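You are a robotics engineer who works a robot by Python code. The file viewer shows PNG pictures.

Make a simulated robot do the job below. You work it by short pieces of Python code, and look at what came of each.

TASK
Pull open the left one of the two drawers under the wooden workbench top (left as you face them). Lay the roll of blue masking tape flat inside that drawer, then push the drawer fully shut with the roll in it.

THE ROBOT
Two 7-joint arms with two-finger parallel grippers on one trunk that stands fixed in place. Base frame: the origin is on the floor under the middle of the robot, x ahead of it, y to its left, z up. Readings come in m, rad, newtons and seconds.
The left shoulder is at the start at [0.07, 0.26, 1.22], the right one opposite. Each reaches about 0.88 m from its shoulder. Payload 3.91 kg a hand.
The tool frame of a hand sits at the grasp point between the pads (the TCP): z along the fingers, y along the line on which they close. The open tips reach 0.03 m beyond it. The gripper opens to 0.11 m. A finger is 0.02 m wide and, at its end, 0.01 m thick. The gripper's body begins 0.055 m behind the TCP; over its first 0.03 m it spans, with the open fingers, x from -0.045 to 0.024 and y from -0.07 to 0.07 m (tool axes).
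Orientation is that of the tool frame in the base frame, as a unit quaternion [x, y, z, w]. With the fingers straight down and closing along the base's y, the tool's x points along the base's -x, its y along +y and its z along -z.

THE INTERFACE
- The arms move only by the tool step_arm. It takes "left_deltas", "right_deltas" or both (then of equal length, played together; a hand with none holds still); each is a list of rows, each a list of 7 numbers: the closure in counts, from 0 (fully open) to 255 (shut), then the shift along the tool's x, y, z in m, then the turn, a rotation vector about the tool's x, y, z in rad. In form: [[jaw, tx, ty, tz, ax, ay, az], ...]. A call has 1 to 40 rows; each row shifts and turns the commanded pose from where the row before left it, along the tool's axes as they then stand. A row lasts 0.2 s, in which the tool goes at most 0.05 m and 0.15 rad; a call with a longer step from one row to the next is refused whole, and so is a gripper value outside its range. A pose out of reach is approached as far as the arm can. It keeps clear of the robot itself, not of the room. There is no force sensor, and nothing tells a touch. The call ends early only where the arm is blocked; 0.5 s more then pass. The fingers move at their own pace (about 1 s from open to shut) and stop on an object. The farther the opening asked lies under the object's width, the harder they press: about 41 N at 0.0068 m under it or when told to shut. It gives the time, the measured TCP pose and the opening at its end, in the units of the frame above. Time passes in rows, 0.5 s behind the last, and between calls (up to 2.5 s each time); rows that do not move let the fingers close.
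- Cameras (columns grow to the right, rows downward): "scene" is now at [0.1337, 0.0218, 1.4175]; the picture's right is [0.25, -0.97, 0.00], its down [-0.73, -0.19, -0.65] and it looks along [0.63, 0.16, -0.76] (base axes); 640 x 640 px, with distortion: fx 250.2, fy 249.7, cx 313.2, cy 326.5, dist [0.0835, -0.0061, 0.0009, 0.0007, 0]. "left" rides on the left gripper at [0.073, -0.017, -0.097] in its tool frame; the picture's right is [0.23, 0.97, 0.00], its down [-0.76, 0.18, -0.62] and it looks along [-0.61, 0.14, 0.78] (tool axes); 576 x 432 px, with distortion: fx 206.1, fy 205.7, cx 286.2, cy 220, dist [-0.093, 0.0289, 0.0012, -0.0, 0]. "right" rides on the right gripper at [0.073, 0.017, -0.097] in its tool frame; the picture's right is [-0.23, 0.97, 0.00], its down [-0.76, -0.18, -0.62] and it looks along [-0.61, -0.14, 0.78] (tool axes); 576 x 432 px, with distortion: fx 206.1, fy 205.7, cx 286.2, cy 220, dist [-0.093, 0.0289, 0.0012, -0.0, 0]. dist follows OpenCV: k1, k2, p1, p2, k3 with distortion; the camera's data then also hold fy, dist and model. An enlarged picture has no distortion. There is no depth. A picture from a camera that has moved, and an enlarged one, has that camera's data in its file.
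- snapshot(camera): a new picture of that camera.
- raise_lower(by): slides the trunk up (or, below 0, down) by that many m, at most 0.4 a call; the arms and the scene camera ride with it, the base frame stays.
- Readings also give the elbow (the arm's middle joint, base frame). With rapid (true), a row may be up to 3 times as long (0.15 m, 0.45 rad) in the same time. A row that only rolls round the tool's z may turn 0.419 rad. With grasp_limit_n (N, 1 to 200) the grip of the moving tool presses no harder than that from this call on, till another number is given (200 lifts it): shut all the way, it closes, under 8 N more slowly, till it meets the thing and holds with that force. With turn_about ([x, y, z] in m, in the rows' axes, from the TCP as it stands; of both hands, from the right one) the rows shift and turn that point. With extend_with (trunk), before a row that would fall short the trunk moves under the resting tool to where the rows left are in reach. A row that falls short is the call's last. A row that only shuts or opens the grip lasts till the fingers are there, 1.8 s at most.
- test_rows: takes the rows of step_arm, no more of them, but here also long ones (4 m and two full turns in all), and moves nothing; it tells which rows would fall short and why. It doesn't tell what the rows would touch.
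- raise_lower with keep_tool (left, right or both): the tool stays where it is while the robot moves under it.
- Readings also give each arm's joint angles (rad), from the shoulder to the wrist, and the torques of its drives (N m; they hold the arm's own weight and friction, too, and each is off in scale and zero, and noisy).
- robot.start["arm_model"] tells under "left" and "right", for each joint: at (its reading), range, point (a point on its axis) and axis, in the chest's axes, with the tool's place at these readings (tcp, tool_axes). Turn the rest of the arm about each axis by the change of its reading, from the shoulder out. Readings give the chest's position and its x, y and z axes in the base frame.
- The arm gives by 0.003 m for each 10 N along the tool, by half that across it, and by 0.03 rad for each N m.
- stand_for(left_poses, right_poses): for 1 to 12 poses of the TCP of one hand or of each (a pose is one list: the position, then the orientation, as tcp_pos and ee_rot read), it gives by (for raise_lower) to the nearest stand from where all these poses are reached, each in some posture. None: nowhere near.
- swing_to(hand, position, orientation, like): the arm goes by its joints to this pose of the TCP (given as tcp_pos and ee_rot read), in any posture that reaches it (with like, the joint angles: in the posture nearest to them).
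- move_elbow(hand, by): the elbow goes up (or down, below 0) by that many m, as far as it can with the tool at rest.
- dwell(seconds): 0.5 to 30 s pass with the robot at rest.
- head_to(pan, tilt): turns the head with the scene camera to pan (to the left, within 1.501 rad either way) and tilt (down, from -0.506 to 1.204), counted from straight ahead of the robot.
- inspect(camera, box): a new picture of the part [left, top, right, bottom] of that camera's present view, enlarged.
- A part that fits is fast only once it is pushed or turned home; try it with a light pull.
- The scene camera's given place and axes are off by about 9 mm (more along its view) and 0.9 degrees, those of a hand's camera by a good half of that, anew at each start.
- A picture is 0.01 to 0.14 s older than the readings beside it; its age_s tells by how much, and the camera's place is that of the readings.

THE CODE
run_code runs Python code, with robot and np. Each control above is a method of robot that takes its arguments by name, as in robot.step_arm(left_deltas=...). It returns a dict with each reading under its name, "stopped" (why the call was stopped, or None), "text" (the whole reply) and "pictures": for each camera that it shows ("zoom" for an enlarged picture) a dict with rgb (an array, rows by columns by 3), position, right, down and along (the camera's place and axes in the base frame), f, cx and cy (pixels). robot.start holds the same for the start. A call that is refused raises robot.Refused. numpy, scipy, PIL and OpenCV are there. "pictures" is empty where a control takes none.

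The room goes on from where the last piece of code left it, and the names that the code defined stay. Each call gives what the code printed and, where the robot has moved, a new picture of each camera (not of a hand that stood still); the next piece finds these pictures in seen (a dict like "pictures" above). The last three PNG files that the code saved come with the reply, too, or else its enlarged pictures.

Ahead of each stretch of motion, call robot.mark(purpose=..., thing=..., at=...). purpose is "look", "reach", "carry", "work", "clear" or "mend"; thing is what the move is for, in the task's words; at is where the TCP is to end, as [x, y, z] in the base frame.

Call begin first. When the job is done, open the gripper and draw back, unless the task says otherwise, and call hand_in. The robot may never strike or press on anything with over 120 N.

Request:
begin()

```text
The code runs in /workdir/runs/start0.
time: 0.0
left_tcp_pos: [0.4288, 0.4658, 1.2903]
left_ee_rot: [0.0, 1.0, 0.0, -0.001]
left_grip_width: 0.11
left_joint angles: [-0.236, 2.56, 0.318, 1.628, -1.398, 0.941, 2.009]
left_joint torques: [13.67, 10.18, 3.21, -7.63, 0.09, 0.26, -0.03]
left_elbow: [0.1725, 0.4614, 1.5254]
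right_tcp_pos: [0.525, -0.0563, 1.2108]
right_ee_rot: [0.0, 1.0, -0.001, 0.0]
right_grip_width: 0.11
right_joint angles: [2.271, 0.044, -1.883, 1.379, -1.459, 0.737, 2.834]
right_joint torques: [19.39, 3.48, 3.37, -3.97, -0.38, -0.01, 0.15]
right_elbow: [0.3656, -0.2471, 1.4577]
trunk travel left (down, up): [-0.73, 0.21]
chest position: [-0.0002, 0.0002, 1.2205]
chest axes: [[1.0, -0.0002, -0.0002], [0.0002, 1.0, -0.0002], [0.0002, 0.0002, 1.0]]
head pan, tilt: [0.253, 0.857]
at 0 s; pictures: scene, right, left
```

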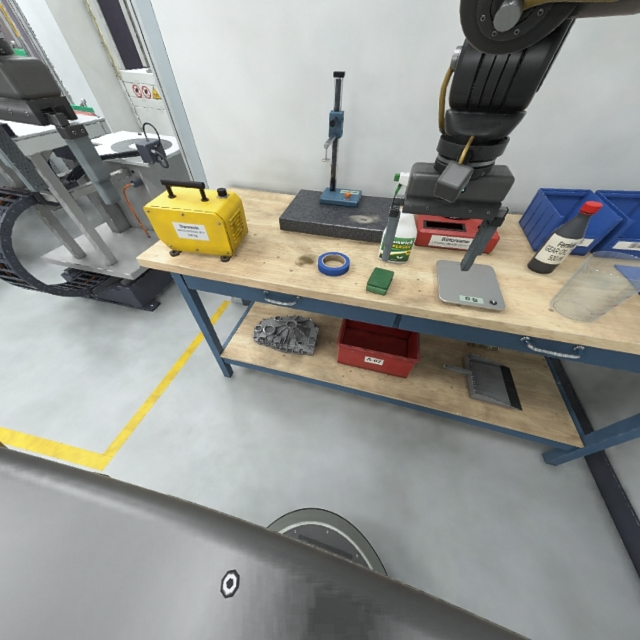

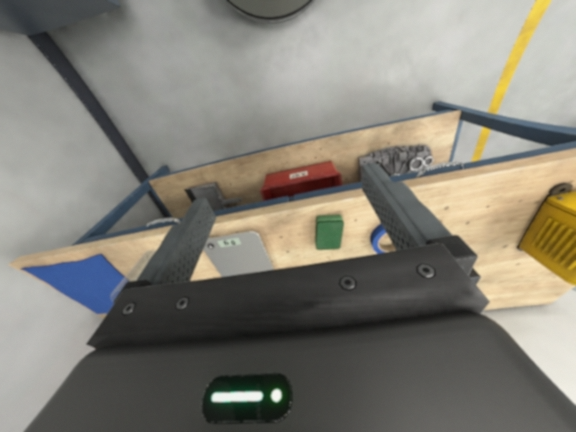

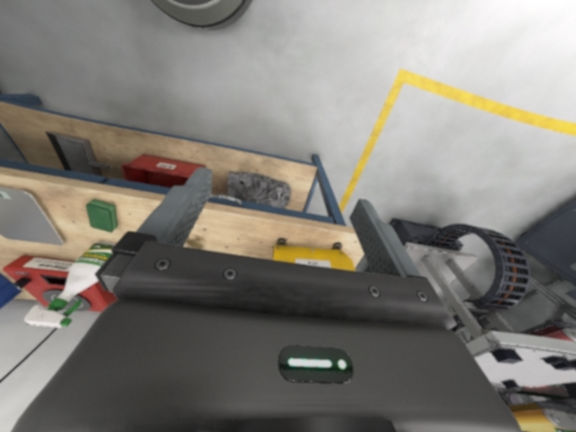

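```python
import json
print(robot.start.keys())
for k,v in robot.start.items():
    if k not in('pictures','text'): print(k,v)
for c,p in robot.start['pictures'].items():
    print(c,{k:v for k,v in p.items() if k!='rgb'})
r=robot.inspect(camera='scene',box=[220,230,420,350])
print(r['text'])
print({k:v for k,v in r['pictures']['zoom'].items() if k!='rgb'})
r=robot.inspect(camera='scene',box=[120,150,640,490])
```

```text
dict_keys(['stopped', 'text', 'time', 'left_tcp_pos', 'left_ee_rot', 'left_grip_width', 'left_joint angles', 'left_joint torques', 'left_elbow', 'right_tcp_pos', 'right_ee_rot', 'right_grip_width', 'right_joint angles', 'right_joint torques', 'right_elbow', 'trunk travel left (down, up)', 'chest position', 'chest axes', 'head pan, tilt', 'pictures', 'arm_model'])
stopped None
time 0.0
left_tcp_pos [0.4288, 0.4658, 1.2903]
left_ee_rot [0.0, 1.0, 0.0, -0.001]
left_grip_width 0.11
left_joint angles [-0.236, 2.56, 0.318, 1.628, -1.398, 0.941, 2.009]
left_joint torques [13.67, 10.18, 3.21, -7.63, 0.09, 0.26, -0.03]
left_elbow [0.1725, 0.4614, 1.5254]
right_tcp_pos [0.525, -0.0563, 1.2108]
right_ee_rot [0.0, 1.0, -0.001, 0.0]
right_grip_width 0.11
right_joint angles [2.271, 0.044, -1.883, 1.379, -1.459, 0.737, 2.834]
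right_joint torques [19.39, 3.48, 3.37, -3.97, -0.38, -0.01, 0.15]
right_elbow [0.3656, -0.2471, 1.4577]
trunk travel left (down, up) [-0.73, 0.21]
chest position [-0.0002, 0.0002, 1.2205]
chest axes [[1.0, -0.0002, -0.0002], [0.0002, 1.0, -0.0002], [0.0002, 0.0002, 1.0]]
head pan, tilt [0.253, 0.857]
arm_model {'left': {'at': [-0.23632, 2.56005, 0.31817, 1.62787, -1.39766, 0.94056, 2.00922], 'range': [[-1.15192, 2.96706], [-0.40143, 2.56563], [-2.56563, 2.56563], [0.03491, 2.51327], [-1.46608, 1.46608], [-2.00713, 2.00713], [-3.00197, 3.00197]], 'point': [[0.0698, 0.1876, 0.0001], [0.0698, 0.2599, 0.0001], [0.092, 0.3223, 0.0924], [0.1737, 0.4597, 0.3059], [0.4021, 0.4084, 0.3074], [0.4287, 0.4651, 0.2617], [0.4287, 0.4651, 0.2067]], 'axis': [[0.0, -1.0, -0.0002], [0.9722, 0.0, -0.234], [-0.1955, -0.5492, -0.8125], [0.1821, 0.7937, -0.5804], [-0.2502, -0.5334, -0.808], [-0.9053, 0.4248, 0.0], [-0.0001, -0.0002, 1.0]], 'slides': [False, False, False, False, False, False, False], 'tcp': [0.4288, 0.4651, 0.0717], 'tool_axes': [[-1.0, 0.0003, -0.0001], [0.0003, 1.0, 0.0002], [0.0001, 0.0002, -1.0]]}, 'right': {'at': [2.27085, 0.04416, -1.88408, 1.37846, -1.45997, 0.73653, 2.83372], 'range': [[-1.15192, 2.96706], [-0.40143, 2.56563], [-2.56563, 2.56563], [0.03491, 2.51327], [-1.46608, 1.46608], [-2.00713, 2.00713], [-3.00197, 3.00197]], 'point': [[0.0698, -0.188, 0.0001], [0.0698, -0.2604, 0.0], [0.1565, -0.2654, 0.0731], [0.366, -0.2476, 0.2372], [0.4744, -0.0401, 0.2391], [0.524, -0.0559, 0.1817], [0.524, -0.0558, 0.1267]], 'axis': [[0.0, -1.0, -0.0002], [0.6444, 0.0001, -0.7647], [0.764, -0.0443, 0.6438], [-0.6026, 0.3077, 0.7363], [0.7058, -0.2251, 0.6717], [0.3035, 0.9528, 0.0004], [0.0001, 0.0004, -1.0]], 'slides': [False, False, False, False, False, False, False], 'tcp':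 [0.524, -0.0558, -0.0083], 'tool_axes': [[-1.0, 0.0004, -0.0001], [0.0004, 1.0, 0.0004], [0.0001, 0.0004, -1.0]]}}
scene {'position': array([0.1337, 0.0218, 1.4175]), 'right': array([ 2.503e-01, -9.682e-01,  1.000e-04]), 'down': array([-0.7317, -0.1892, -0.6548]), 'along': array([ 0.634 ,  0.1638, -0.7558]), 'f': 250.2, 'cx': 313.2, 'cy': 326.5, 'fy': 249.7, 'dist': array([ 0.0835, -0.0061,  0.0009,  0.0007,  0.    ]), 'model': 'radial', 'age_s': 0.03}
right {'position': array([ 0.4523, -0.0389,  1.3084]), 'right': array([0.2279, 0.9737, 0.0022]), 'down': array([ 0.7612, -0.1796,  0.6231]), 'along': array([ 0.6072, -0.1402, -0.7821]), 'f': 206.1, 'cx': 286.2, 'cy': 220.0, 'fy': 205.7, 'dist': array([-0.093 ,  0.0289,  0.0012, -0.    ,  0.    ]), 'model': 'radial', 'age_s': 0.053}
left {'position': array([0.3562, 0.4479, 1.3888]), 'right': array([-2.261e-01,  9.741e-01,  4.000e-04]), 'down': array([0.7619, 0.1766, 0.6233]), 'along': array([ 0.607 ,  0.1413, -0.7821]), 'f': 206.1, 'cx': 286.2, 'cy': 220.0, 'fy': 205.7, 'dist': array([-0.093 ,  0.0289,  0.0012, -0.    ,  0.    ]), 'model': 'radial', 'age_s': 0.024}
3.25 times; it has an f, cx and cy of its own
{'position': array([0.1337, 0.0218, 1.4175]), 'right': array([ 2.503e-01, -9.682e-01,  1.000e-04]), 'down': array([-0.7317, -0.1892, -0.6548]), 'along': array([ 0.634 ,  0.1638, -0.7558]), 'f': 811.9, 'cx': 298.9, 'cy': 436.9, 'age_s': 0.03}
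at 0 s; pictures: 002_zoom.png, 003_zoom.png
```

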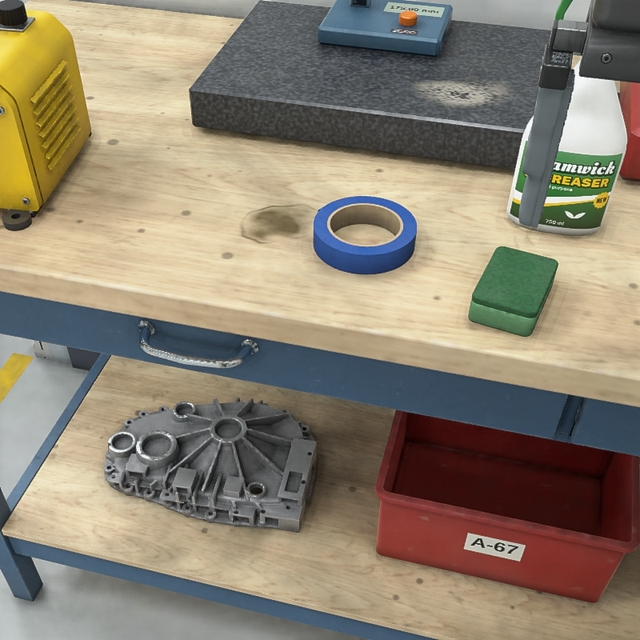

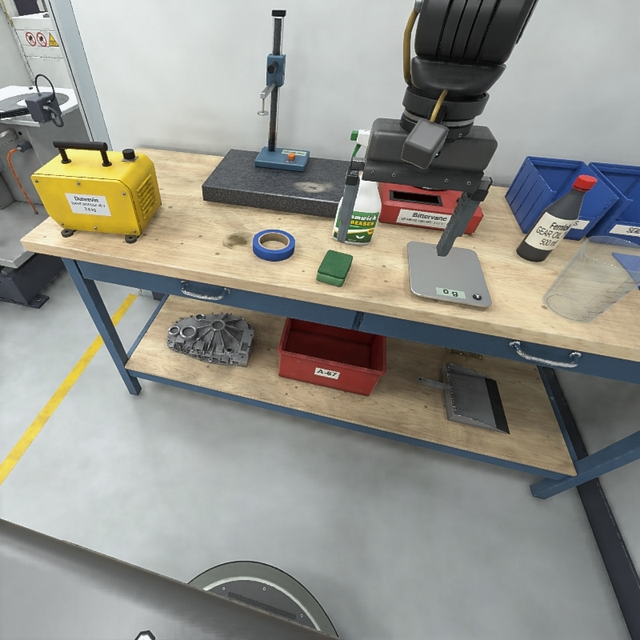

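```python
import cv2, pickle
from PIL import Image
from scipy.spatial.transform import Rotation as Rot
def ray(p,u,v):
    if p.get('dist') is not None:
        K=np.array([[p['f'],0,p['cx']],[0,p.get('fy',p['f']),p['cy']],[0,0,1.]])
        x,y=cv2.undistortPointsIter(np.array([[[u,v]]],float),K,np.array(p['dist']),None,None,(3,100,1e-10))[0,0]
    else:
        x,y=(u-p['cx'])/p['f'],(v-p['cy'])/p['f']
    d=x*np.array(p['right'])+y*np.array(p['down'])+np.array(p['along'])
    return np.array(p['position']),d/np.linalg.norm(d)
def proj(p,X):
    X=np.atleast_2d(X)-np.array(p['position'])
    c=np.stack([X@p['right'],X@p['down'],X@p['along']],1)
    K=np.array([[p['f'],0,p['cx']],[0,p.get('fy',p['f']),p['cy']],[0,0,1.]])
    return cv2.projectPoints(c,np.zeros(3),np.zeros(3),K,np.array(p.get('dist',np.zeros(5))))[0][:,0]
def onplane(p,u,v,val,ax=2):
    o,d=ray(p,u,v); return o+d*(val-o[ax])/d[ax]
def tri(*obs):
    A=np.zeros((3,3));b=np.zeros(3);R=[]
    for p,u,v in obs:
        o,d=ray(p,u,v);M=np.eye(3)-np.outer(d,d);A+=M;b+=M@o;R.append((o,M))
    X=np.linalg.solve(A,b)
    return X,[round(float(np.linalg.norm(M@(X-o))),4) for o,M in R]
def zoom(cam,box):
    r=robot.inspect(camera=cam,box=box); return r['pictures']['zoom']
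np.set_printoptions(precision=4,suppress=True)
zs=zoom('scene',[250,235,360,345])
zr=zoom('right',[300,130,480,280])
zl=zoom('left',[70,140,280,270])
```

```text
at 0 s; pictures: 004_zoom.png, 005_zoom.png, 006_zoom.png
```

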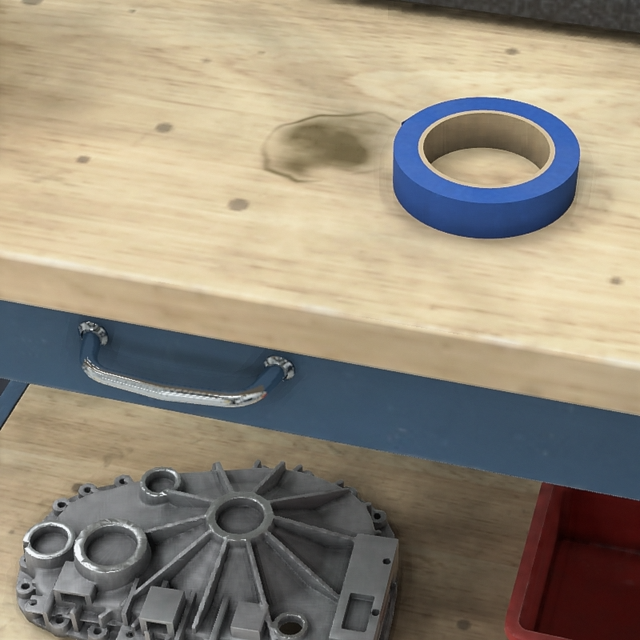

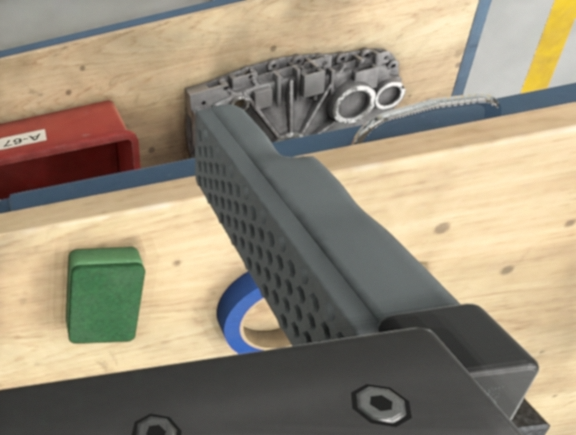

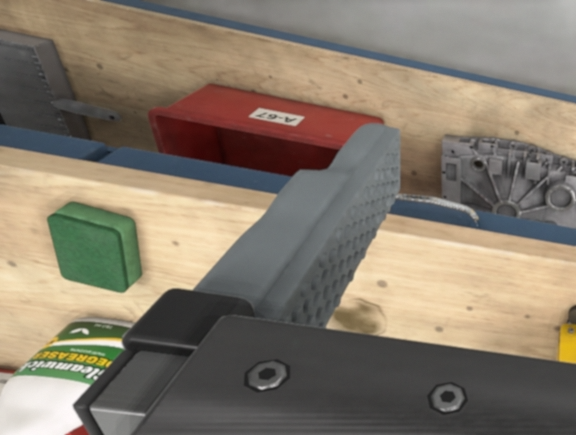

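```python
for a,b,c in [((238,204),(441,228),(358,281)),((163,128),(507,271),(438,326)),((616,281),(177,262),(176,243))]:
    print(tri((zs,*a),(zr,*b),(zl,*c)), tri((zr,*b),(zl,*c)), tri((zs,*a),(zl,*c)), tri((zs,*a),(zr,*b)))
print('handle L root',tri((zs,92,333),(zr,495,112),(zl,476,224)))
print('handle R root',tri((zs,281,367),(zr,355,140)))
zr2=zoom('right',[395,145,475,195])
zl2=zoom('left',[190,180,270,230])
zs2=zoom('scene',[255,275,310,320])
```

```text
(array([0.8039, 0.2725, 0.9137]), [0.0181, 0.008, 0.0118]) (array([0.8035, 0.2729, 0.9269]), [0.0027, 0.0027]) (array([0.8118, 0.2701, 0.9024]), [0.0143, 0.0143]) (array([0.8113, 0.2805, 0.8989]), [0.0124, 0.0124])
(array([0.8915, 0.3603, 0.8913]), [0.0175, 0.0119, 0.0067]) (array([0.8876, 0.363 , 0.9046]), [0.0006, 0.0006]) (array([0.915 , 0.3598, 0.8669]), [0.009, 0.009]) (array([0.8697, 0.3469, 0.9047]), [0.014, 0.014])
(array([0.8174, 0.0553, 0.887 ]), [0.016, 0.0089, 0.0115]) (array([0.8131, 0.0614, 0.9022]), [0.004, 0.004]) (array([0.83  , 0.0463, 0.8733]), [0.012, 0.012]) (array([0.8224, 0.0573, 0.8742]), [0.0115, 0.0115])
handle L root (array([0.7836, 0.383 , 0.7946]), [0.0126, 0.0089, 0.0073])
handle R root (array([0.7613, 0.2431, 0.8162]), [0.009, 0.009])
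at 0 s; pictures: 007_zoom.png, 008_zoom.png, 009_zoom.png
```

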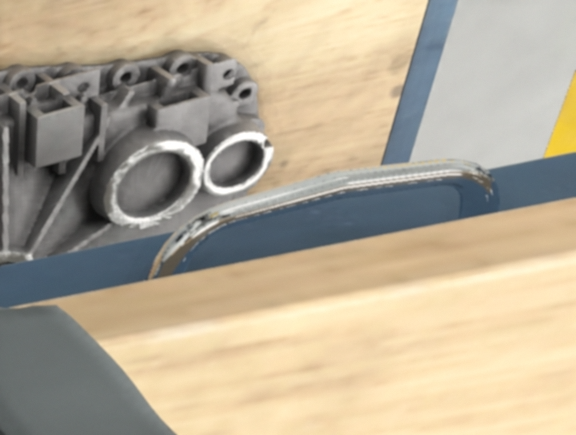

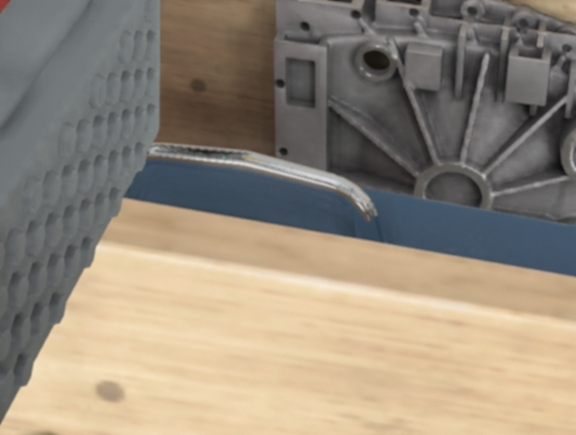

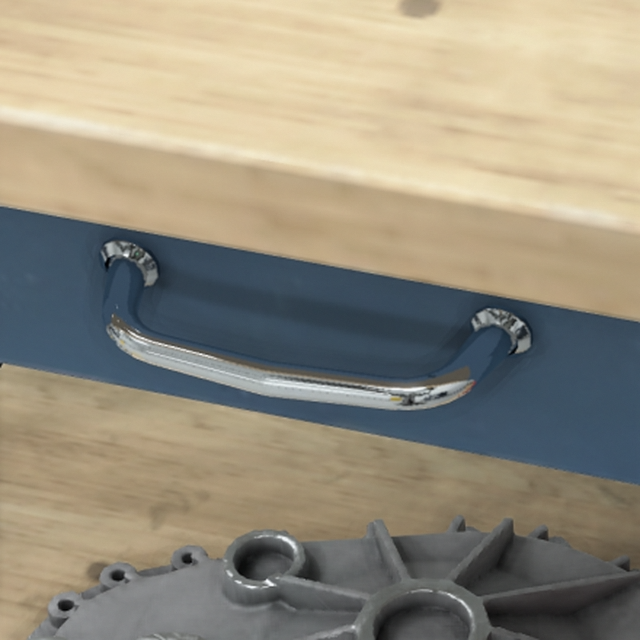

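```python
def ortho(p,z,x0,x1,y0,y1,res=0.001):
    xs=np.arange(x1,x0,-res);ys=np.arange(y1,y0,-res)
    X,Y=np.meshgrid(xs,ys,indexing='ij')
    uv=proj(p,np.stack([X.ravel(),Y.ravel(),np.full(X.size,z)],1)).reshape(*X.shape,2).astype(np.float32)
    return cv2.remap(p['rgb'],uv[...,0],uv[...,1],cv2.INTER_CUBIC)
S=zoom('scene',[130,150,450,400]);Rr=zoom('right',[280,100,576,320]);L=zoom('left',[40,110,370,330])
for n,p in (('S',S),('R',Rr),('L',L)):
    Image.fromarray(ortho(p,0.9,0.6,1.1,-0.1,0.8)).save(f'o{n}.png')
```

```text
at 0 s; pictures: oS.png, oR.png, oL.png
```

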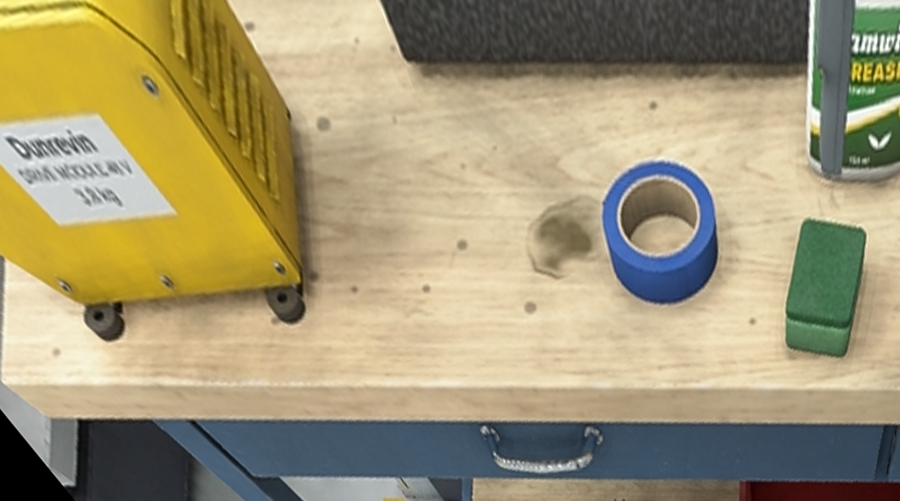

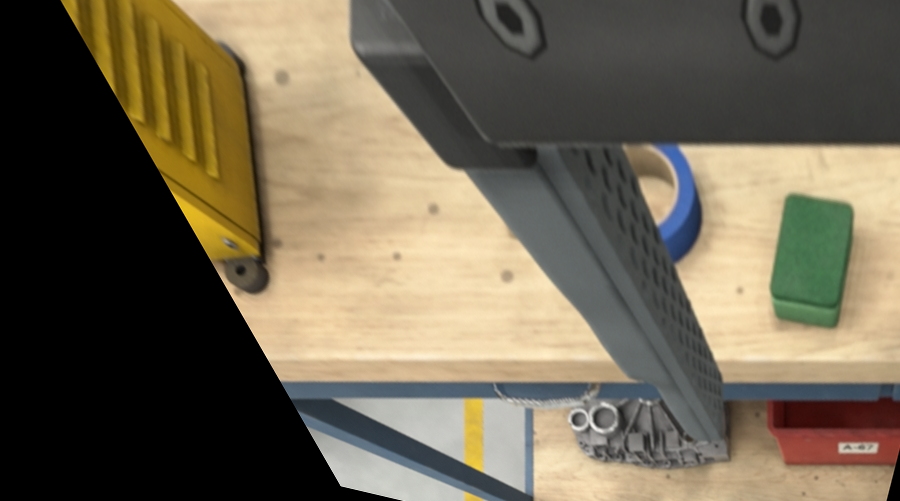

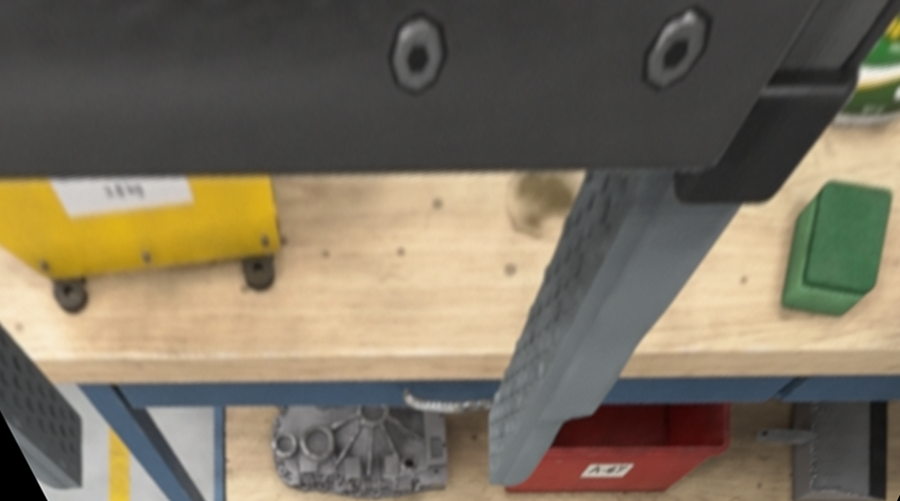

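```python
from scipy.optimize import least_squares
def o2uv(p,c,r,z=0.9): return proj(p,[1.1-r*0.001,0.8-c*0.001,z])[0]
knots=[dict(S=(530,308),R=(507,276),L=(510,270)),dict(S=(462,245),R=(433,209),L=(437,204)),dict(S=(426,289),R=(397,256),L=(401,251)),
dict(S=(355,289),R=(320,257),L=(326,254)),dict(S=(752,321),R=(740,290),L=(744,280)),dict(S=(324,124),R=(282,77)),dict(S=(56,352),L=(19,327))]
a=zoom('scene',[60,420,160,520]); b=zoom('left',[370,45,450,105]); c=zoom('scene',[330,320,430,400])
```

```text
at 0 s; pictures: 013_zoom.png, 014_zoom.png, 015_zoom.png
```

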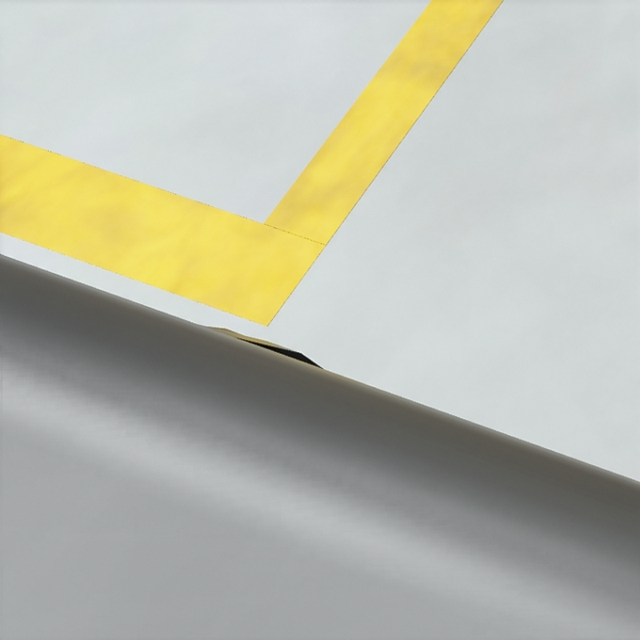

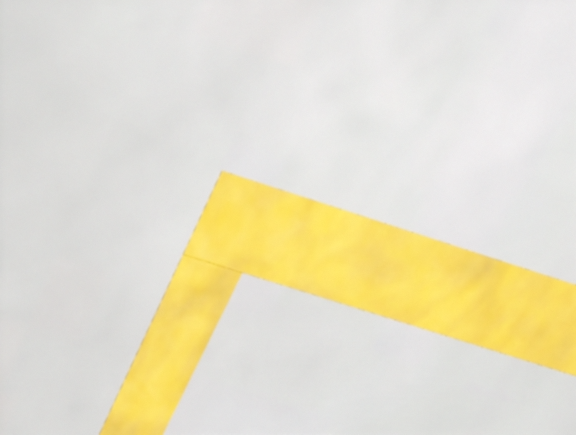

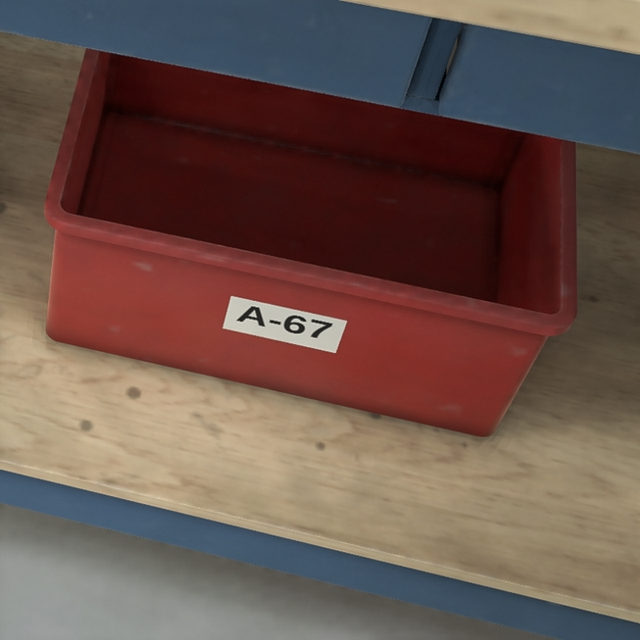

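```python
d=zoom('scene',[380,160,530,320]); e=zoom('right',[180,150,380,300]); f=zoom('left',[0,130,200,280])
```

```text
at 0 s; pictures: 016_zoom.png, 017_zoom.png, 018_zoom.png
```

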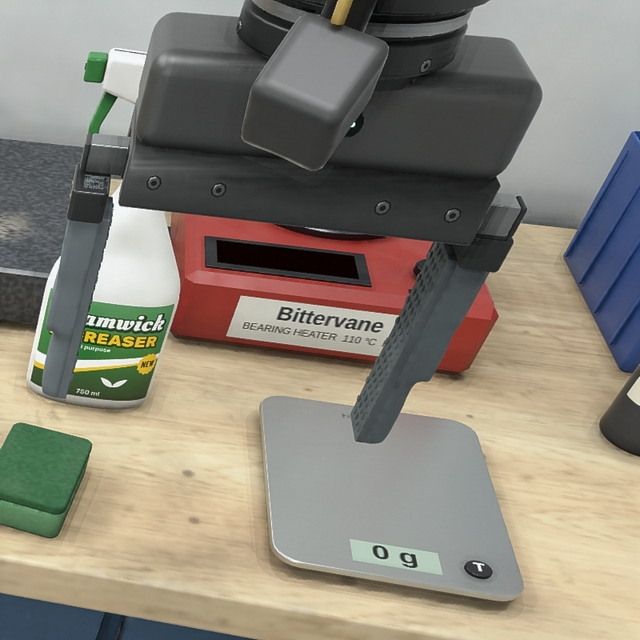

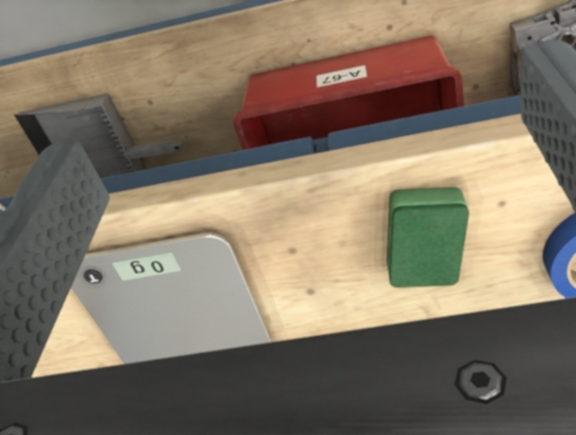

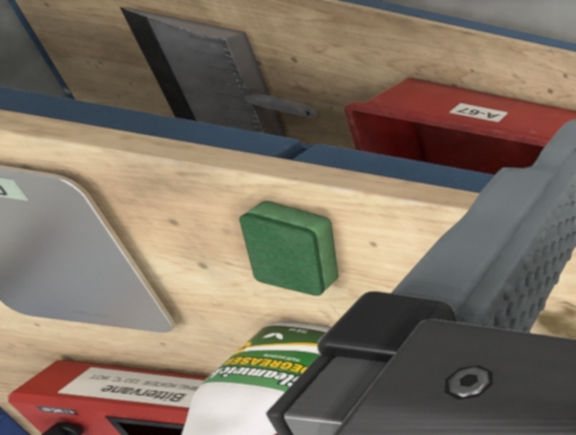

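```python
P0=robot.start['pictures']
cams={'S':P0['scene'],'R':P0['right'],'L':P0['left']}
def camvec(p,u,v):
    o,dd=ray(p,u,v); M=np.stack([p['right'],p['down'],p['along']]); q=M@dd; return q/np.linalg.norm(q)
Z={'S':S,'R':Rr,'L':L}
pts=[]
for k in knots: pts.append(('top',{n:camvec(Z[n],*o2uv(Z[n],*uv)) for n,uv in k.items()}))
pts.append(('top',dict(S=camvec(d,194,520),R=camvec(e,293,251),L=camvec(f,173,222))))
pts.append(('top',dict(S=camvec(d,187,470),R=camvec(e,310,292))))
pts.append((None,dict(S=camvec(c,284,324),R=camvec(e,341,76),L=camvec(f,478,111))))
pts.append((None,dict(S=camvec(d,478,568),R=camvec(e,93,276))))
pts.append(('floor',dict(S=camvec(a,269,326),L=camvec(b,221,171))))
pts.append(('floor',dict(S=camvec(a,266,224),L=camvec(b,242,272))))
for s_,r_ in [((153,183),(427,271)),((219,190),(348,283)),((382,208),(182,303)),((451,215),(128,309))]:
    pts.append((None,dict(S=camvec(d,*s_),R=camvec(cams['R'],*r_))))
def corr(p,x):
    M=np.stack([p['right'],p['down'],p['along']]).T
    M2=M@Rot.from_rotvec(x[3:6]).as_matrix()
    q=dict(p);q['position']=np.array(p['position'])+M@x[:3];q['right'],q['down'],q['along']=M2.T
    return q
names='SRL'
def init(o):
    A=np.zeros((3,3));B=np.zeros(3)
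    for n,q in o.items():
        p=cams[n];dd=np.stack([p['right'],p['down'],p['along']]).T@q;M=np.eye(3)-np.outer(dd,dd);A+=M;B+=M@p['position']
    return np.linalg.solve(A,B)
def res(x,show=False):
    r=[]
    C={n:corr(cams[n],x[6*i:6*i+6]) for i,n in enumerate(names)}
    for i,n in enumerate(names):
        k=1 if n=='S' else .55
        r+=list(x[6*i:6*i+3]/(0.006*k))+list(x[6*i+3:6*i+6]/(0.010*k))
    zt=x[18]
    for j,(t,o) in enumerate(pts):
        X=x[19+3*j:22+3*j]
        if t=='top': r.append((X[2]-zt)/0.0003)
        if t=='floor': r.append(X[2]/0.002)
        rr=[]
        for n,q in o.items():
            p=C[n];v=np.stack([p['right'],p['down'],p['along']])@(X-p['position']);v/=np.linalg.norm(v)
            rr+=list((v-q)/(0.0015 if j<len(pts)-4 else 0.004))
        if show: print(t,X,np.round(np.abs(rr).max(),1))
        r+=rr
    return np.array(r)
x0=np.concatenate([np.zeros(18),[0.9]]+[init(o) for t,o in pts])
sol=least_squares(res,x0);res(sol.x,True)
print(sol.x[:18].reshape(3,6),sol.x[18],sol.cost)
cov=np.linalg.inv(sol.jac.T@sol.jac);print(np.sqrt(np.diag(cov))[:22])
CX={n:sol.x[6*i:6*i+6] for i,n in enumerate(names)}
```

```text
top [0.823  0.2899 0.8995] 0.2
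top [0.889  0.3624 0.8995] 0.3
top [0.8424 0.3983 0.8995] 0.2
top [0.8407 0.4729 0.8996] 0.6
top [0.8104 0.0589 0.8995] 0.5
top [1.0186 0.5102 0.8996] 0.4
top [0.7709 0.7807 0.8996] 0.4
top [ 0.8253 -0.1397  0.8996] 0.6
top [ 0.8864 -0.136   0.8996] 1.0
None [ 0.9247 -0.0876  0.3476] 0.6
None [ 0.7944 -0.3289  0.9211] 0.0
floor [ 0.2059  1.0863 -0.0001] 0.4
floor [ 0.265   1.145  -0.0001] 0.3
None [ 0.5046 -0.0105  1.274 ] 0.2
None [ 0.505  -0.0317  1.2737] 0.0
None [ 0.5025 -0.0815  1.2753] 0.2
None [ 0.5022 -0.1017  1.2757] 0.3
[[-0.0036 -0.0017 -0.0042  0.0205 -0.0037 -0.0098]
 [ 0.002  -0.0004  0.0017 -0.002  -0.0052 -0.0032]
 [-0.0026 -0.0003 -0.0013  0.0053  0.0044  0.0072]] 0.8995496944404702 9.429820058832544
[0.0032 0.003  0.0032 0.0039 0.0038 0.0034 0.0027 0.0025 0.0026 0.0039
 0.0035 0.0036 0.0029 0.0026 0.0026 0.0039 0.0033 0.0036 0.0042 0.0044
 0.003  0.0042]
at 0 s; pictures: none, as the robot has not moved
```

```python
cS=lambda p:corr(p,CX['S']);cR=lambda p:corr(p,CX['R']);cL=lambda p:corr(p,CX['L'])
ZT=0.8995
def edge(n,c_,r_):
    return ray(corr(Z[n],CX[n]),*o2uv(Z[n],c_,r_))
def line2(rs):
    # intersect in xz plane
    A=np.zeros((2,2));B=np.zeros(2)
    for o,dd in rs:
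        o=o[[0,2]];dd=dd[[0,2]]/np.linalg.norm(dd[[0,2]]);M=np.eye(2)-np.outer(dd,dd);A+=M;B+=M@o
    return np.linalg.solve(A,B)
print('top edge',[ (lambda o,dd:o+dd*(ZT-o[2])/dd[2])(*edge(*q)) for q in [('S',100,386),('S',500,386),('S',850,388),('R',400,358),('R',850,360),('L',100,357),('L',850,350)]])
print('board lower edge',line2([edge('S',450,420),edge('R',450,382),edge('L',450,381)]))
print('drawer lower edge',line2([edge('S',450,477),edge('R',450,398),edge('L',400,405)]))
print('handle mid',tri((cS(zs2),268,381),(cR(zr2),345,181),(cL(zl2),246,160)))
print('roll')
def circ(p,uvs,z):
    Q=np.array([onplane(p,u,v,z) for u,v in uvs])[:,:2]
    s=least_squares(lambda x:np.linalg.norm(Q-x[:2],axis=1)-x[2],[*Q.mean(0),0.05]);return s.x,np.abs(s.fun).max()
print('bottom',circ(cS(zs),[(393,190),(420,222),(480,238),(540,228),(574,198)],ZT))
for h in (0.024,0.03,0.036,0.04):
    print(h,circ(cS(zs),[(393,148),(485,97),(580,150),(485,203),(430,190),(545,190),(430,107),(540,107)],ZT+h),circ(cS(zs),[(424,148),(487,111),(550,150),(487,184)],ZT+h))
zt=zoom('scene',[308,240,358,290])
```

```text
top edge [array([0.7363, 0.7341, 0.8995]), array([0.7397, 0.3195, 0.8995]), array([ 0.7405, -0.0425,  0.8995]), array([0.7412, 0.3951, 0.8995]), array([ 0.7409, -0.0509,  0.8995]), array([0.7401, 0.6995, 0.8995]), array([ 0.741 , -0.0459,  0.8995])]
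board lower edge [0.737  0.8685]
drawer lower edge [0.7976 0.7419]
handle mid (array([0.7555, 0.325 , 0.7991]), [0.0019, 0.0015, 0.0007])
roll
bottom (array([0.8842, 0.1518, 0.0563]), np.float64(0.0005021603790145712))
0.024 (array([0.8857, 0.1517, 0.0559]), np.float64(0.0018515783861739812)) (array([0.8867, 0.1516, 0.0384]), np.float64(0.0005034295245288714))
0.03 (array([0.8766, 0.1502, 0.0552]), np.float64(0.0018292825673032476)) (array([0.8776, 0.1501, 0.0379]), np.float64(0.0004973674681675658))
0.036 (array([0.8676, 0.1486, 0.0546]), np.float64(0.0018069867478787277)) (array([0.8685, 0.1485, 0.0375]), np.float64(0.0004913054118484139))
0.04 (array([0.8615, 0.1476, 0.0541]), np.float64(0.0017921228685852317)) (array([0.8625, 0.1475, 0.0372]), np.float64(0.0004872640410249762))
at 0 s; pictures: 019_zoom.png
```

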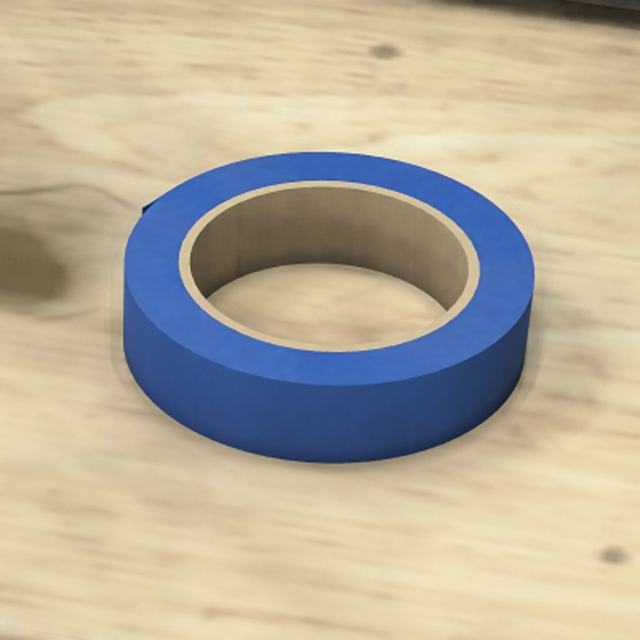

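```python
q=cS(zt)
print('bottom',circ(q,[(124,350),(160,410),(240,453),(330,463),(430,444),(500,400),(524,355)],ZT))
for h in (0.024,0.025,0.03):
    print(h,circ(q,[(124,270),(325,152),(535,270),(330,385),(200,357),(460,358),(200,177),(450,177)],ZT+h),circ(q,[(190,262),(328,187),(469,268),(330,345)],ZT+h))
# drawer
for xf in (0.785,0.79,0.795,0.80):
    print(xf,'roots',onplane(cS(zs2),130,264,xf,0),onplane(cS(zs2),501,331,xf,0),'lower edge',onplane(cS(zs2),320,424,xf,0),'right end',onplane(cS(c),402,106,xf,0),'left end',onplane(cS(S),*o2uv(S,255,476),xf,0))
AM=robot.start['arm_model']['left']
def fk(qj,AM=AM,full=False):
    T=np.eye(4);ps=[]
    for i in range(7):
        ax=np.array(AM['axis'][i]);ax=ax/np.linalg.norm(ax);p=np.array(AM['point'][i])
        ps.append(T[:3,:3]@p+T[:3,3])
        Rm=Rot.from_rotvec(ax*(qj[i]-AM['at'][i])).as_matrix()
        Ti=np.eye(4);Ti[:3,:3]=Rm;Ti[:3,3]=p-Rm@p;T=T@Ti
    pos=T[:3,:3]@np.array(AM['tcp'])+T[:3,3];Rm=T[:3,:3]@np.array(AM['tool_axes']).T
    return (pos,Rm,np.array(ps)) if full else (pos,Rm)
lo,hi=np.array(AM['range']).T
from scipy.optimize import minimize
best=0
for k in range(10):
    s=minimize(lambda qj:-fk(qj,full=True)[2][5][0],np.random.uniform(lo,hi),bounds=list(zip(lo,hi)))
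    print(-s.fun,s.x,fk(s.x,full=True)[2][5])
```

```text
bottom (array([0.8831, 0.152 , 0.0556]), np.float64(0.0012626110796075812))
0.024 (array([0.8851, 0.1515, 0.0561]), np.float64(0.0014380861236756512)) (array([0.8851, 0.1513, 0.0382]), np.float64(2.4097459356733908e-05))
0.025 (array([0.8836, 0.1513, 0.0559]), np.float64(0.00143519999998961)) (array([0.8836, 0.1511, 0.0381]), np.float64(2.404909770895025e-05))
0.03 (array([0.876 , 0.15  , 0.0554]), np.float64(0.0014207693802600896)) (array([0.876 , 0.1498, 0.0377]), np.float64(2.380728934498616e-05))
0.785 roots [0.785  0.3805 0.8087] [0.785  0.2557 0.8093] lower edge [0.785  0.321  0.7531] right end [ 0.785  -0.0929  0.7551] left end [0.785  0.7223 0.754 ]
0.79 roots [0.79   0.3832 0.8041] [0.79   0.2574 0.8047] lower edge [0.79   0.3233 0.748 ] right end [ 0.79   -0.0938  0.75  ] left end [0.79   0.7277 0.7489]
0.795 roots [0.795  0.386  0.7994] [0.795  0.2592 0.8   ] lower edge [0.795  0.3255 0.7428] right end [ 0.795  -0.0947  0.7449] left end [0.795  0.733  0.7438]
0.8 roots [0.8    0.3887 0.7947] [0.8    0.261  0.7953] lower edge [0.8    0.3278 0.7377] right end [ 0.8    -0.0956  0.7398] left end [0.8    0.7383 0.7387]
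0.7606996176252687 [ 1.5177  0.0624 -0.8633  0.1815 -0.      1.7633 -0.9545] [0.7607 0.2599 0.0001]
0.6908007413726472 [-1.1519  2.5656  0.8856  0.7977 -0.0002 -0.8968  1.5446] [0.6908 0.4459 0.1167]
0.7606991110272758 [ 1.4935  0.0271 -0.3351  0.1815 -0.      1.8258 -2.0919] [0.7607 0.2599 0.0001]
0.7606989788804265 [ 1.4905  0.016  -0.1945  0.1815 -0.     -1.5726  0.4644] [0.7607 0.2599 0.0001]
0.6908007415262748 [-1.1519  2.5656  0.8856  0.7977 -0.0001 -0.4722  2.1444] [0.6908 0.4459 0.1167]
0.7606989961439719 [ 1.4908  0.0175 -0.2134  0.1815  0.     -0.4931 -0.9955] [0.7607 0.2599 0.0001]
0.7607002035632824 [ 1.6053  0.0743 -2.0058  0.1815  0.     -0.7466 -0.1841] [0.7607 0.2599 0.0001]
0.760699728664036 [ 1.5259  0.0685 -0.9889  0.1815 -0.      1.9619  1.6108] [0.7607 0.2599 0.0001]
0.7606983489594052 [ 1.5465 -0.078   1.2705  0.1814  0.     -0.7348 -1.7774] [0.7607 0.2599 0.0001]
0.7606991944101327 [ 1.4962  0.0337 -0.4217  0.1814  0.      1.312  -0.9743] [0.7607 0.2599 0.0001]
at 0 s; pictures: none, as the robot has not moved
```

```python
def frame(z,x):
    z=np.array(z,float);z/=np.linalg.norm(z);x=np.array(x,float);x-=z*(x@z);x/=np.linalg.norm(x)
    return np.stack([x,np.cross(z,x),z],1)
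rad=np.radians
def Rhandle(t,s): return frame([np.cos(rad(t)),0,-np.sin(rad(t))],[0,s,0])
def Rtape(th,yaw): return Rot.from_euler('z',yaw,degrees=True).as_matrix()@frame([np.sin(rad(th)),0,-np.cos(rad(th))],[0,0,1])
def ik(pos,Rm,ch,q0,w=0.02,wm=0.02):
    mid=(lo+hi)/2;half=(hi-lo)/2
    def fr(qj):
        p,R_=fk(qj);p=p+[0,0,ch]
        return np.concatenate([(p-pos)*30,Rot.from_matrix(R_@Rm.T).as_rotvec()*10,w*(qj-q0),wm*5*((qj-mid)/half)**3])
    s=least_squares(fr,np.clip(q0,lo+1e-3,hi-1e-3),bounds=(lo,hi))
    p,R_,ps=fk(s.x,full=True)
    return s.x,np.linalg.norm(p+[0,0,ch]-pos),ps[3]+[0,0,ch]
RC=np.array([0.8836,0.151,0.8995])
def tape_pose(th,yaw,side=1):
    Rm=Rtape(th,yaw); return RC+np.array([0,0,0.03])-Rm[:,1]*0.047*side,Rm
ch=1.08
for s_ in (1,-1):
    print('camera side',s_)
    qj=np.array([0.8,0.6,-0.8,1.5,0,0.5,0.])
    seq=[('pre',np.array([0.66,0.322,0.81]),Rhandle(10,s_)),('handle',np.array([0.75,0.322,0.80]),Rhandle(10,s_)),('mid',np.array([0.6,0.322,0.80]),Rhandle(10,s_)),('pulled',np.array([0.45,0.322,0.80]),Rhandle(10,s_)),('back',np.array([0.40,0.322,0.81]),Rhandle(10,s_)),
     ('up',np.array([0.5,0.3,1.0]),Rtape(60,-10)),('tape',*tape_pose(52,-22)),('place',np.array([0.66,0.3,0.79]),Rtape(52,-70))]
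    for n,p,Rm in seq:
        qj,er,el=ik(p,Rm,ch,qj);print(n,qj,round(er,4),el)
for s_ in (1,-1):
    poses=[list(p)+list(Rot.from_matrix(Rm).as_quat()) for p,Rm in [(np.array([0.75,0.322,0.80]),Rhandle(10,s_)),(np.array([0.42,0.322,0.80]),Rhandle(10,s_)),tape_pose(52,-22),(np.array([0.66,0.3,0.79]),Rtape(52,-70))]]
    print(robot.stand_for(left_poses=poses)['text'])
for th in (40,45,50,55):
    p,Rm=tape_pose(th,-24);print(th,robot.stand_for(left_poses=[list(p)+list(Rot.from_matrix(Rm).as_quat())])['text'])
```

```text
camera side 1
pre [ 0.4899  0.7536 -0.8439  1.8211  0.4137 -0.6989 -0.8096] 0.0 [0.2254 0.502  0.8323]
handle [ 0.6542  0.6038 -0.82    1.4584  0.246  -0.5433 -0.7406] 0.0 [0.2841 0.4561 0.8355]
mid [ 0.2887  0.7652 -0.7481  1.9923  0.5249 -0.7057 -0.9681] 0.0 [0.1735 0.5069 0.8109]
pulled [-0.2626  0.6753 -0.4478  2.3833  0.636  -0.6279 -1.3405] 0.0001 [0.0179 0.486  0.7794]
back [-0.4864  0.5324 -0.2218  2.5031  0.4512 -0.595  -1.388 ] 0.0001 [-0.0575  0.4462  0.7746]
up [ 2.545   0.9098 -2.5656  2.5133 -0.6083 -0.7522 -0.5145] 0.0043 [0.2294 0.5483 1.2688]
tape [ 1.6092  0.0298 -2.5656  0.2152 -0.1009  0.5751 -0.7334] 0.0027 [0.4494 0.2543 1.0686]
place [ 1.4418  0.8249 -1.788   1.2197 -0.5154  0.6272 -2.1288] 0.0 [0.3458 0.5173 1.0376]
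camera side -1
pre [ 0.235   0.2803 -0.0783  1.8303 -0.048  -0.652   1.8883] 0.0 [0.1848 0.3623 0.7329]
handle [ 0.4587  0.2383 -0.1187  1.4644 -0.0495 -0.5065  1.8572] 0.0 [0.2607 0.3457 0.7632]
mid [ 0.075   0.3397 -0.1053  2.0019  0.0253 -0.666   1.9098] 0.0 [0.1274 0.383  0.7255]
pulled [-0.322   0.546  -0.2607  2.3814  0.4198 -0.6333  1.8194] 0.0001 [-0.0054  0.4496  0.7598]
back [-0.4839  0.5394 -0.2327  2.5034  0.4651 -0.5943  1.7495] 0.0001 [-0.0563  0.4482  0.7753]
up [ 0.8403  0.7516 -0.7747  2.5133  1.357  -2.0071  2.7526] 0.0149 [0.3016 0.5025 0.9022]
tape [ 1.4387 -0.0609  0.4824  0.212   0.0301 -0.8151  2.5055] 0.0024 [0.4488 0.2512 1.0575]
place [ 1.1983  0.421   0.3924  0.0349 -1.4661 -0.8954  2.7544] 0.0229 [0.3975 0.4254 0.9829]
by: None
by: None
40 by: None
45 by: None
50 by: None
55 by: None
at 0 s; pictures: scene
```

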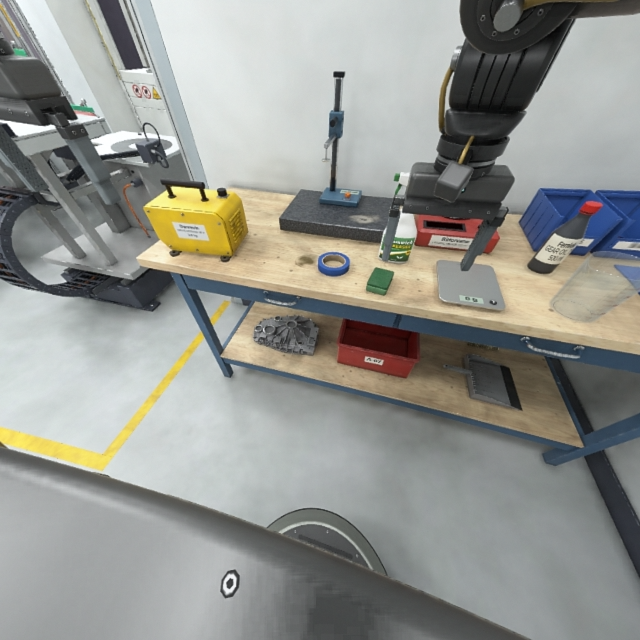

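```python
def P7(p,Rm): return [float(v) for v in list(p)+list(Rot.from_matrix(Rm).as_quat())]
for side,yaw in ((1,10),(1,0),(-1,-25),(-1,-15)):
    for th in (40,45,50,55,60):
        p,Rm=tape_pose(th,yaw,side);w=p-0.19*Rm[:,2]
        print(side,yaw,th,p,round(np.hypot(w[0]-0.07,w[1]-0.26),3),robot.stand_for(left_poses=[P7(p,Rm)])['text'])
for s_ in (1,-1):
    for x in (0.75,0.45,0.40):
        print(s_,x,robot.stand_for(left_poses=[P7([x,0.322,0.8],Rhandle(10,s_))])['text'])
```

```text
1 10 40 [0.8754 0.1973 0.9295] 0.69 by: None
1 10 45 [0.8754 0.1973 0.9295] 0.679 by: None
1 10 50 [0.8754 0.1973 0.9295] 0.668 by: None
1 10 55 [0.8754 0.1973 0.9295] 0.658 by: None
1 10 60 [0.8754 0.1973 0.9295] 0.65 by: -0.2
1 0 40 [0.8836 0.198  0.9295] 0.694 by: None
1 0 45 [0.8836 0.198  0.9295] 0.682 by: None
1 0 50 [0.8836 0.198  0.9295] 0.671 by: None
1 0 55 [0.8836 0.198  0.9295] 0.661 by: None
1 0 60 [0.8836 0.198  0.9295] 0.652 by: -0.2
-1 -25 40 [0.8637 0.1084 0.9295] 0.69 by: None
-1 -25 45 [0.8637 0.1084 0.9295] 0.679 by: None
-1 -25 50 [0.8637 0.1084 0.9295] 0.668 by: None
-1 -25 55 [0.8637 0.1084 0.9295] 0.658 by: None
-1 -25 60 [0.8637 0.1084 0.9295] 0.65 by: -0.2
-1 -15 40 [0.8714 0.1056 0.9295] 0.694 by: None
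-1 -15 45 [0.8714 0.1056 0.9295] 0.682 by: None
-1 -15 50 [0.8714 0.1056 0.9295] 0.671 by: None
-1 -15 55 [0.8714 0.1056 0.9295] 0.661 by: None
-1 -15 60 [0.8714 0.1056 0.9295] 0.652 by: -0.2
1 0.75 by: -0.2
1 0.45 by: 0.0
1 0.4 by: 0.0
-1 0.75 by: -0.2
-1 0.45 by: 0.0
-1 0.4 by: 0.0
at 0 s; pictures: scene
```

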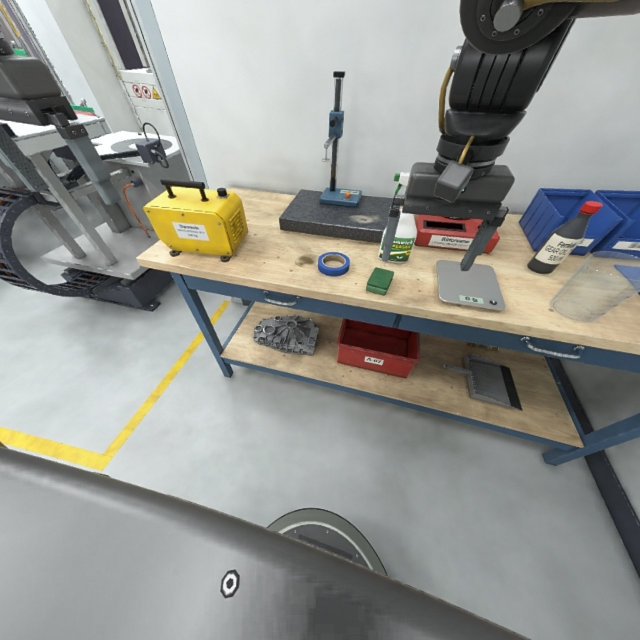

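```python
from scipy.spatial.transform import Slerp
last=dict(robot.start)
def cur(): return np.array(last['left_tcp_pos']),Rot.from_quat(last['left_ee_rot']).as_matrix()
def rows_from(poses,p0,R0):
    rows=[]
    for j,p,Rm in poses:
        rows.append([int(round(j))]+[float(v) for v in R0.T@(np.array(p)-p0)]+[float(v) for v in Rot.from_matrix(R0.T@Rm).as_rotvec()]);p0,R0=np.array(p),Rm
    return rows
def tape_pose(th,yaw,side=1,back=0.010,h=0.031,rr=0.045,C=None):
    C=RC if C is None else C
    Rm=Rtape(th,yaw);fw=np.array([np.cos(rad(yaw)),np.sin(rad(yaw)),0])
    return C+np.array([0,0,h])-Rm[:,1]*rr*side-fw*back,Rm
up=np.array([0,0,0.17])
p0,R0=cur()
for s_ in (1,-1):
    W=[(0,np.array([0.64,0.322,0.82])+up,Rhandle(10,s_)),(0,np.array([0.75,0.322,0.8])+up,Rhandle(10,s_)),(0,np.array([0.45,0.322,0.8])+up,Rhandle(10,s_)),(0,np.array([0.40,0.322,0.81])+up,Rhandle(10,s_)),
       (0,np.array([0.46,0.3,0.95])+up,Rhandle(30,s_)),(0,np.array([0.75,0.22,1.0])+up,Rtape(50,8))]
    p,Rm=tape_pose(50,8);W.append((0,p+up,Rm))
    r=robot.test_rows(left_deltas=rows_from(W,p0,R0));print(s_,r['text']);print({k:v for k,v in r.items() if k not in('text','pictures')})
```

```text
1 left hand would fall short: row 1, 2, 3, 4, 5, 6, 7 (row 1: joint 1, 2 at its end (1 is at the shoulder); short by 0.034 m and 0.175 rad; another posture of the arm reaches the last pose; with extend_with the robot looks for a place from which the rows are in reach)
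{'stopped': None, 'left hand would fall short': 'row 1, 2, 3, 4, 5, 6, 7 (row 1: joint 1, 2 at its end (1 is at the shoulder); short by 0.034 m and 0.175 rad; another posture of the arm reaches the last pose; with extend_with the robot looks for a place from which the rows are in reach)'}
-1 left hand would fall short: row 1, 2, 3, 4, 5, 6, 7 (row 1: joint 7 at its end (1 is at the shoulder); short by 0.222 m and 1.117 rad; another posture of the arm reaches the last pose; with extend_with the robot looks for a place from which the rows are in reach)
{'stopped': None, 'left hand would fall short': 'row 1, 2, 3, 4, 5, 6, 7 (row 1: joint 7 at its end (1 is at the shoulder); short by 0.222 m and 1.117 rad; another posture of the arm reaches the last pose; with extend_with the robot looks for a place from which the rows are in reach)'}
at 0 s; pictures: scene
```

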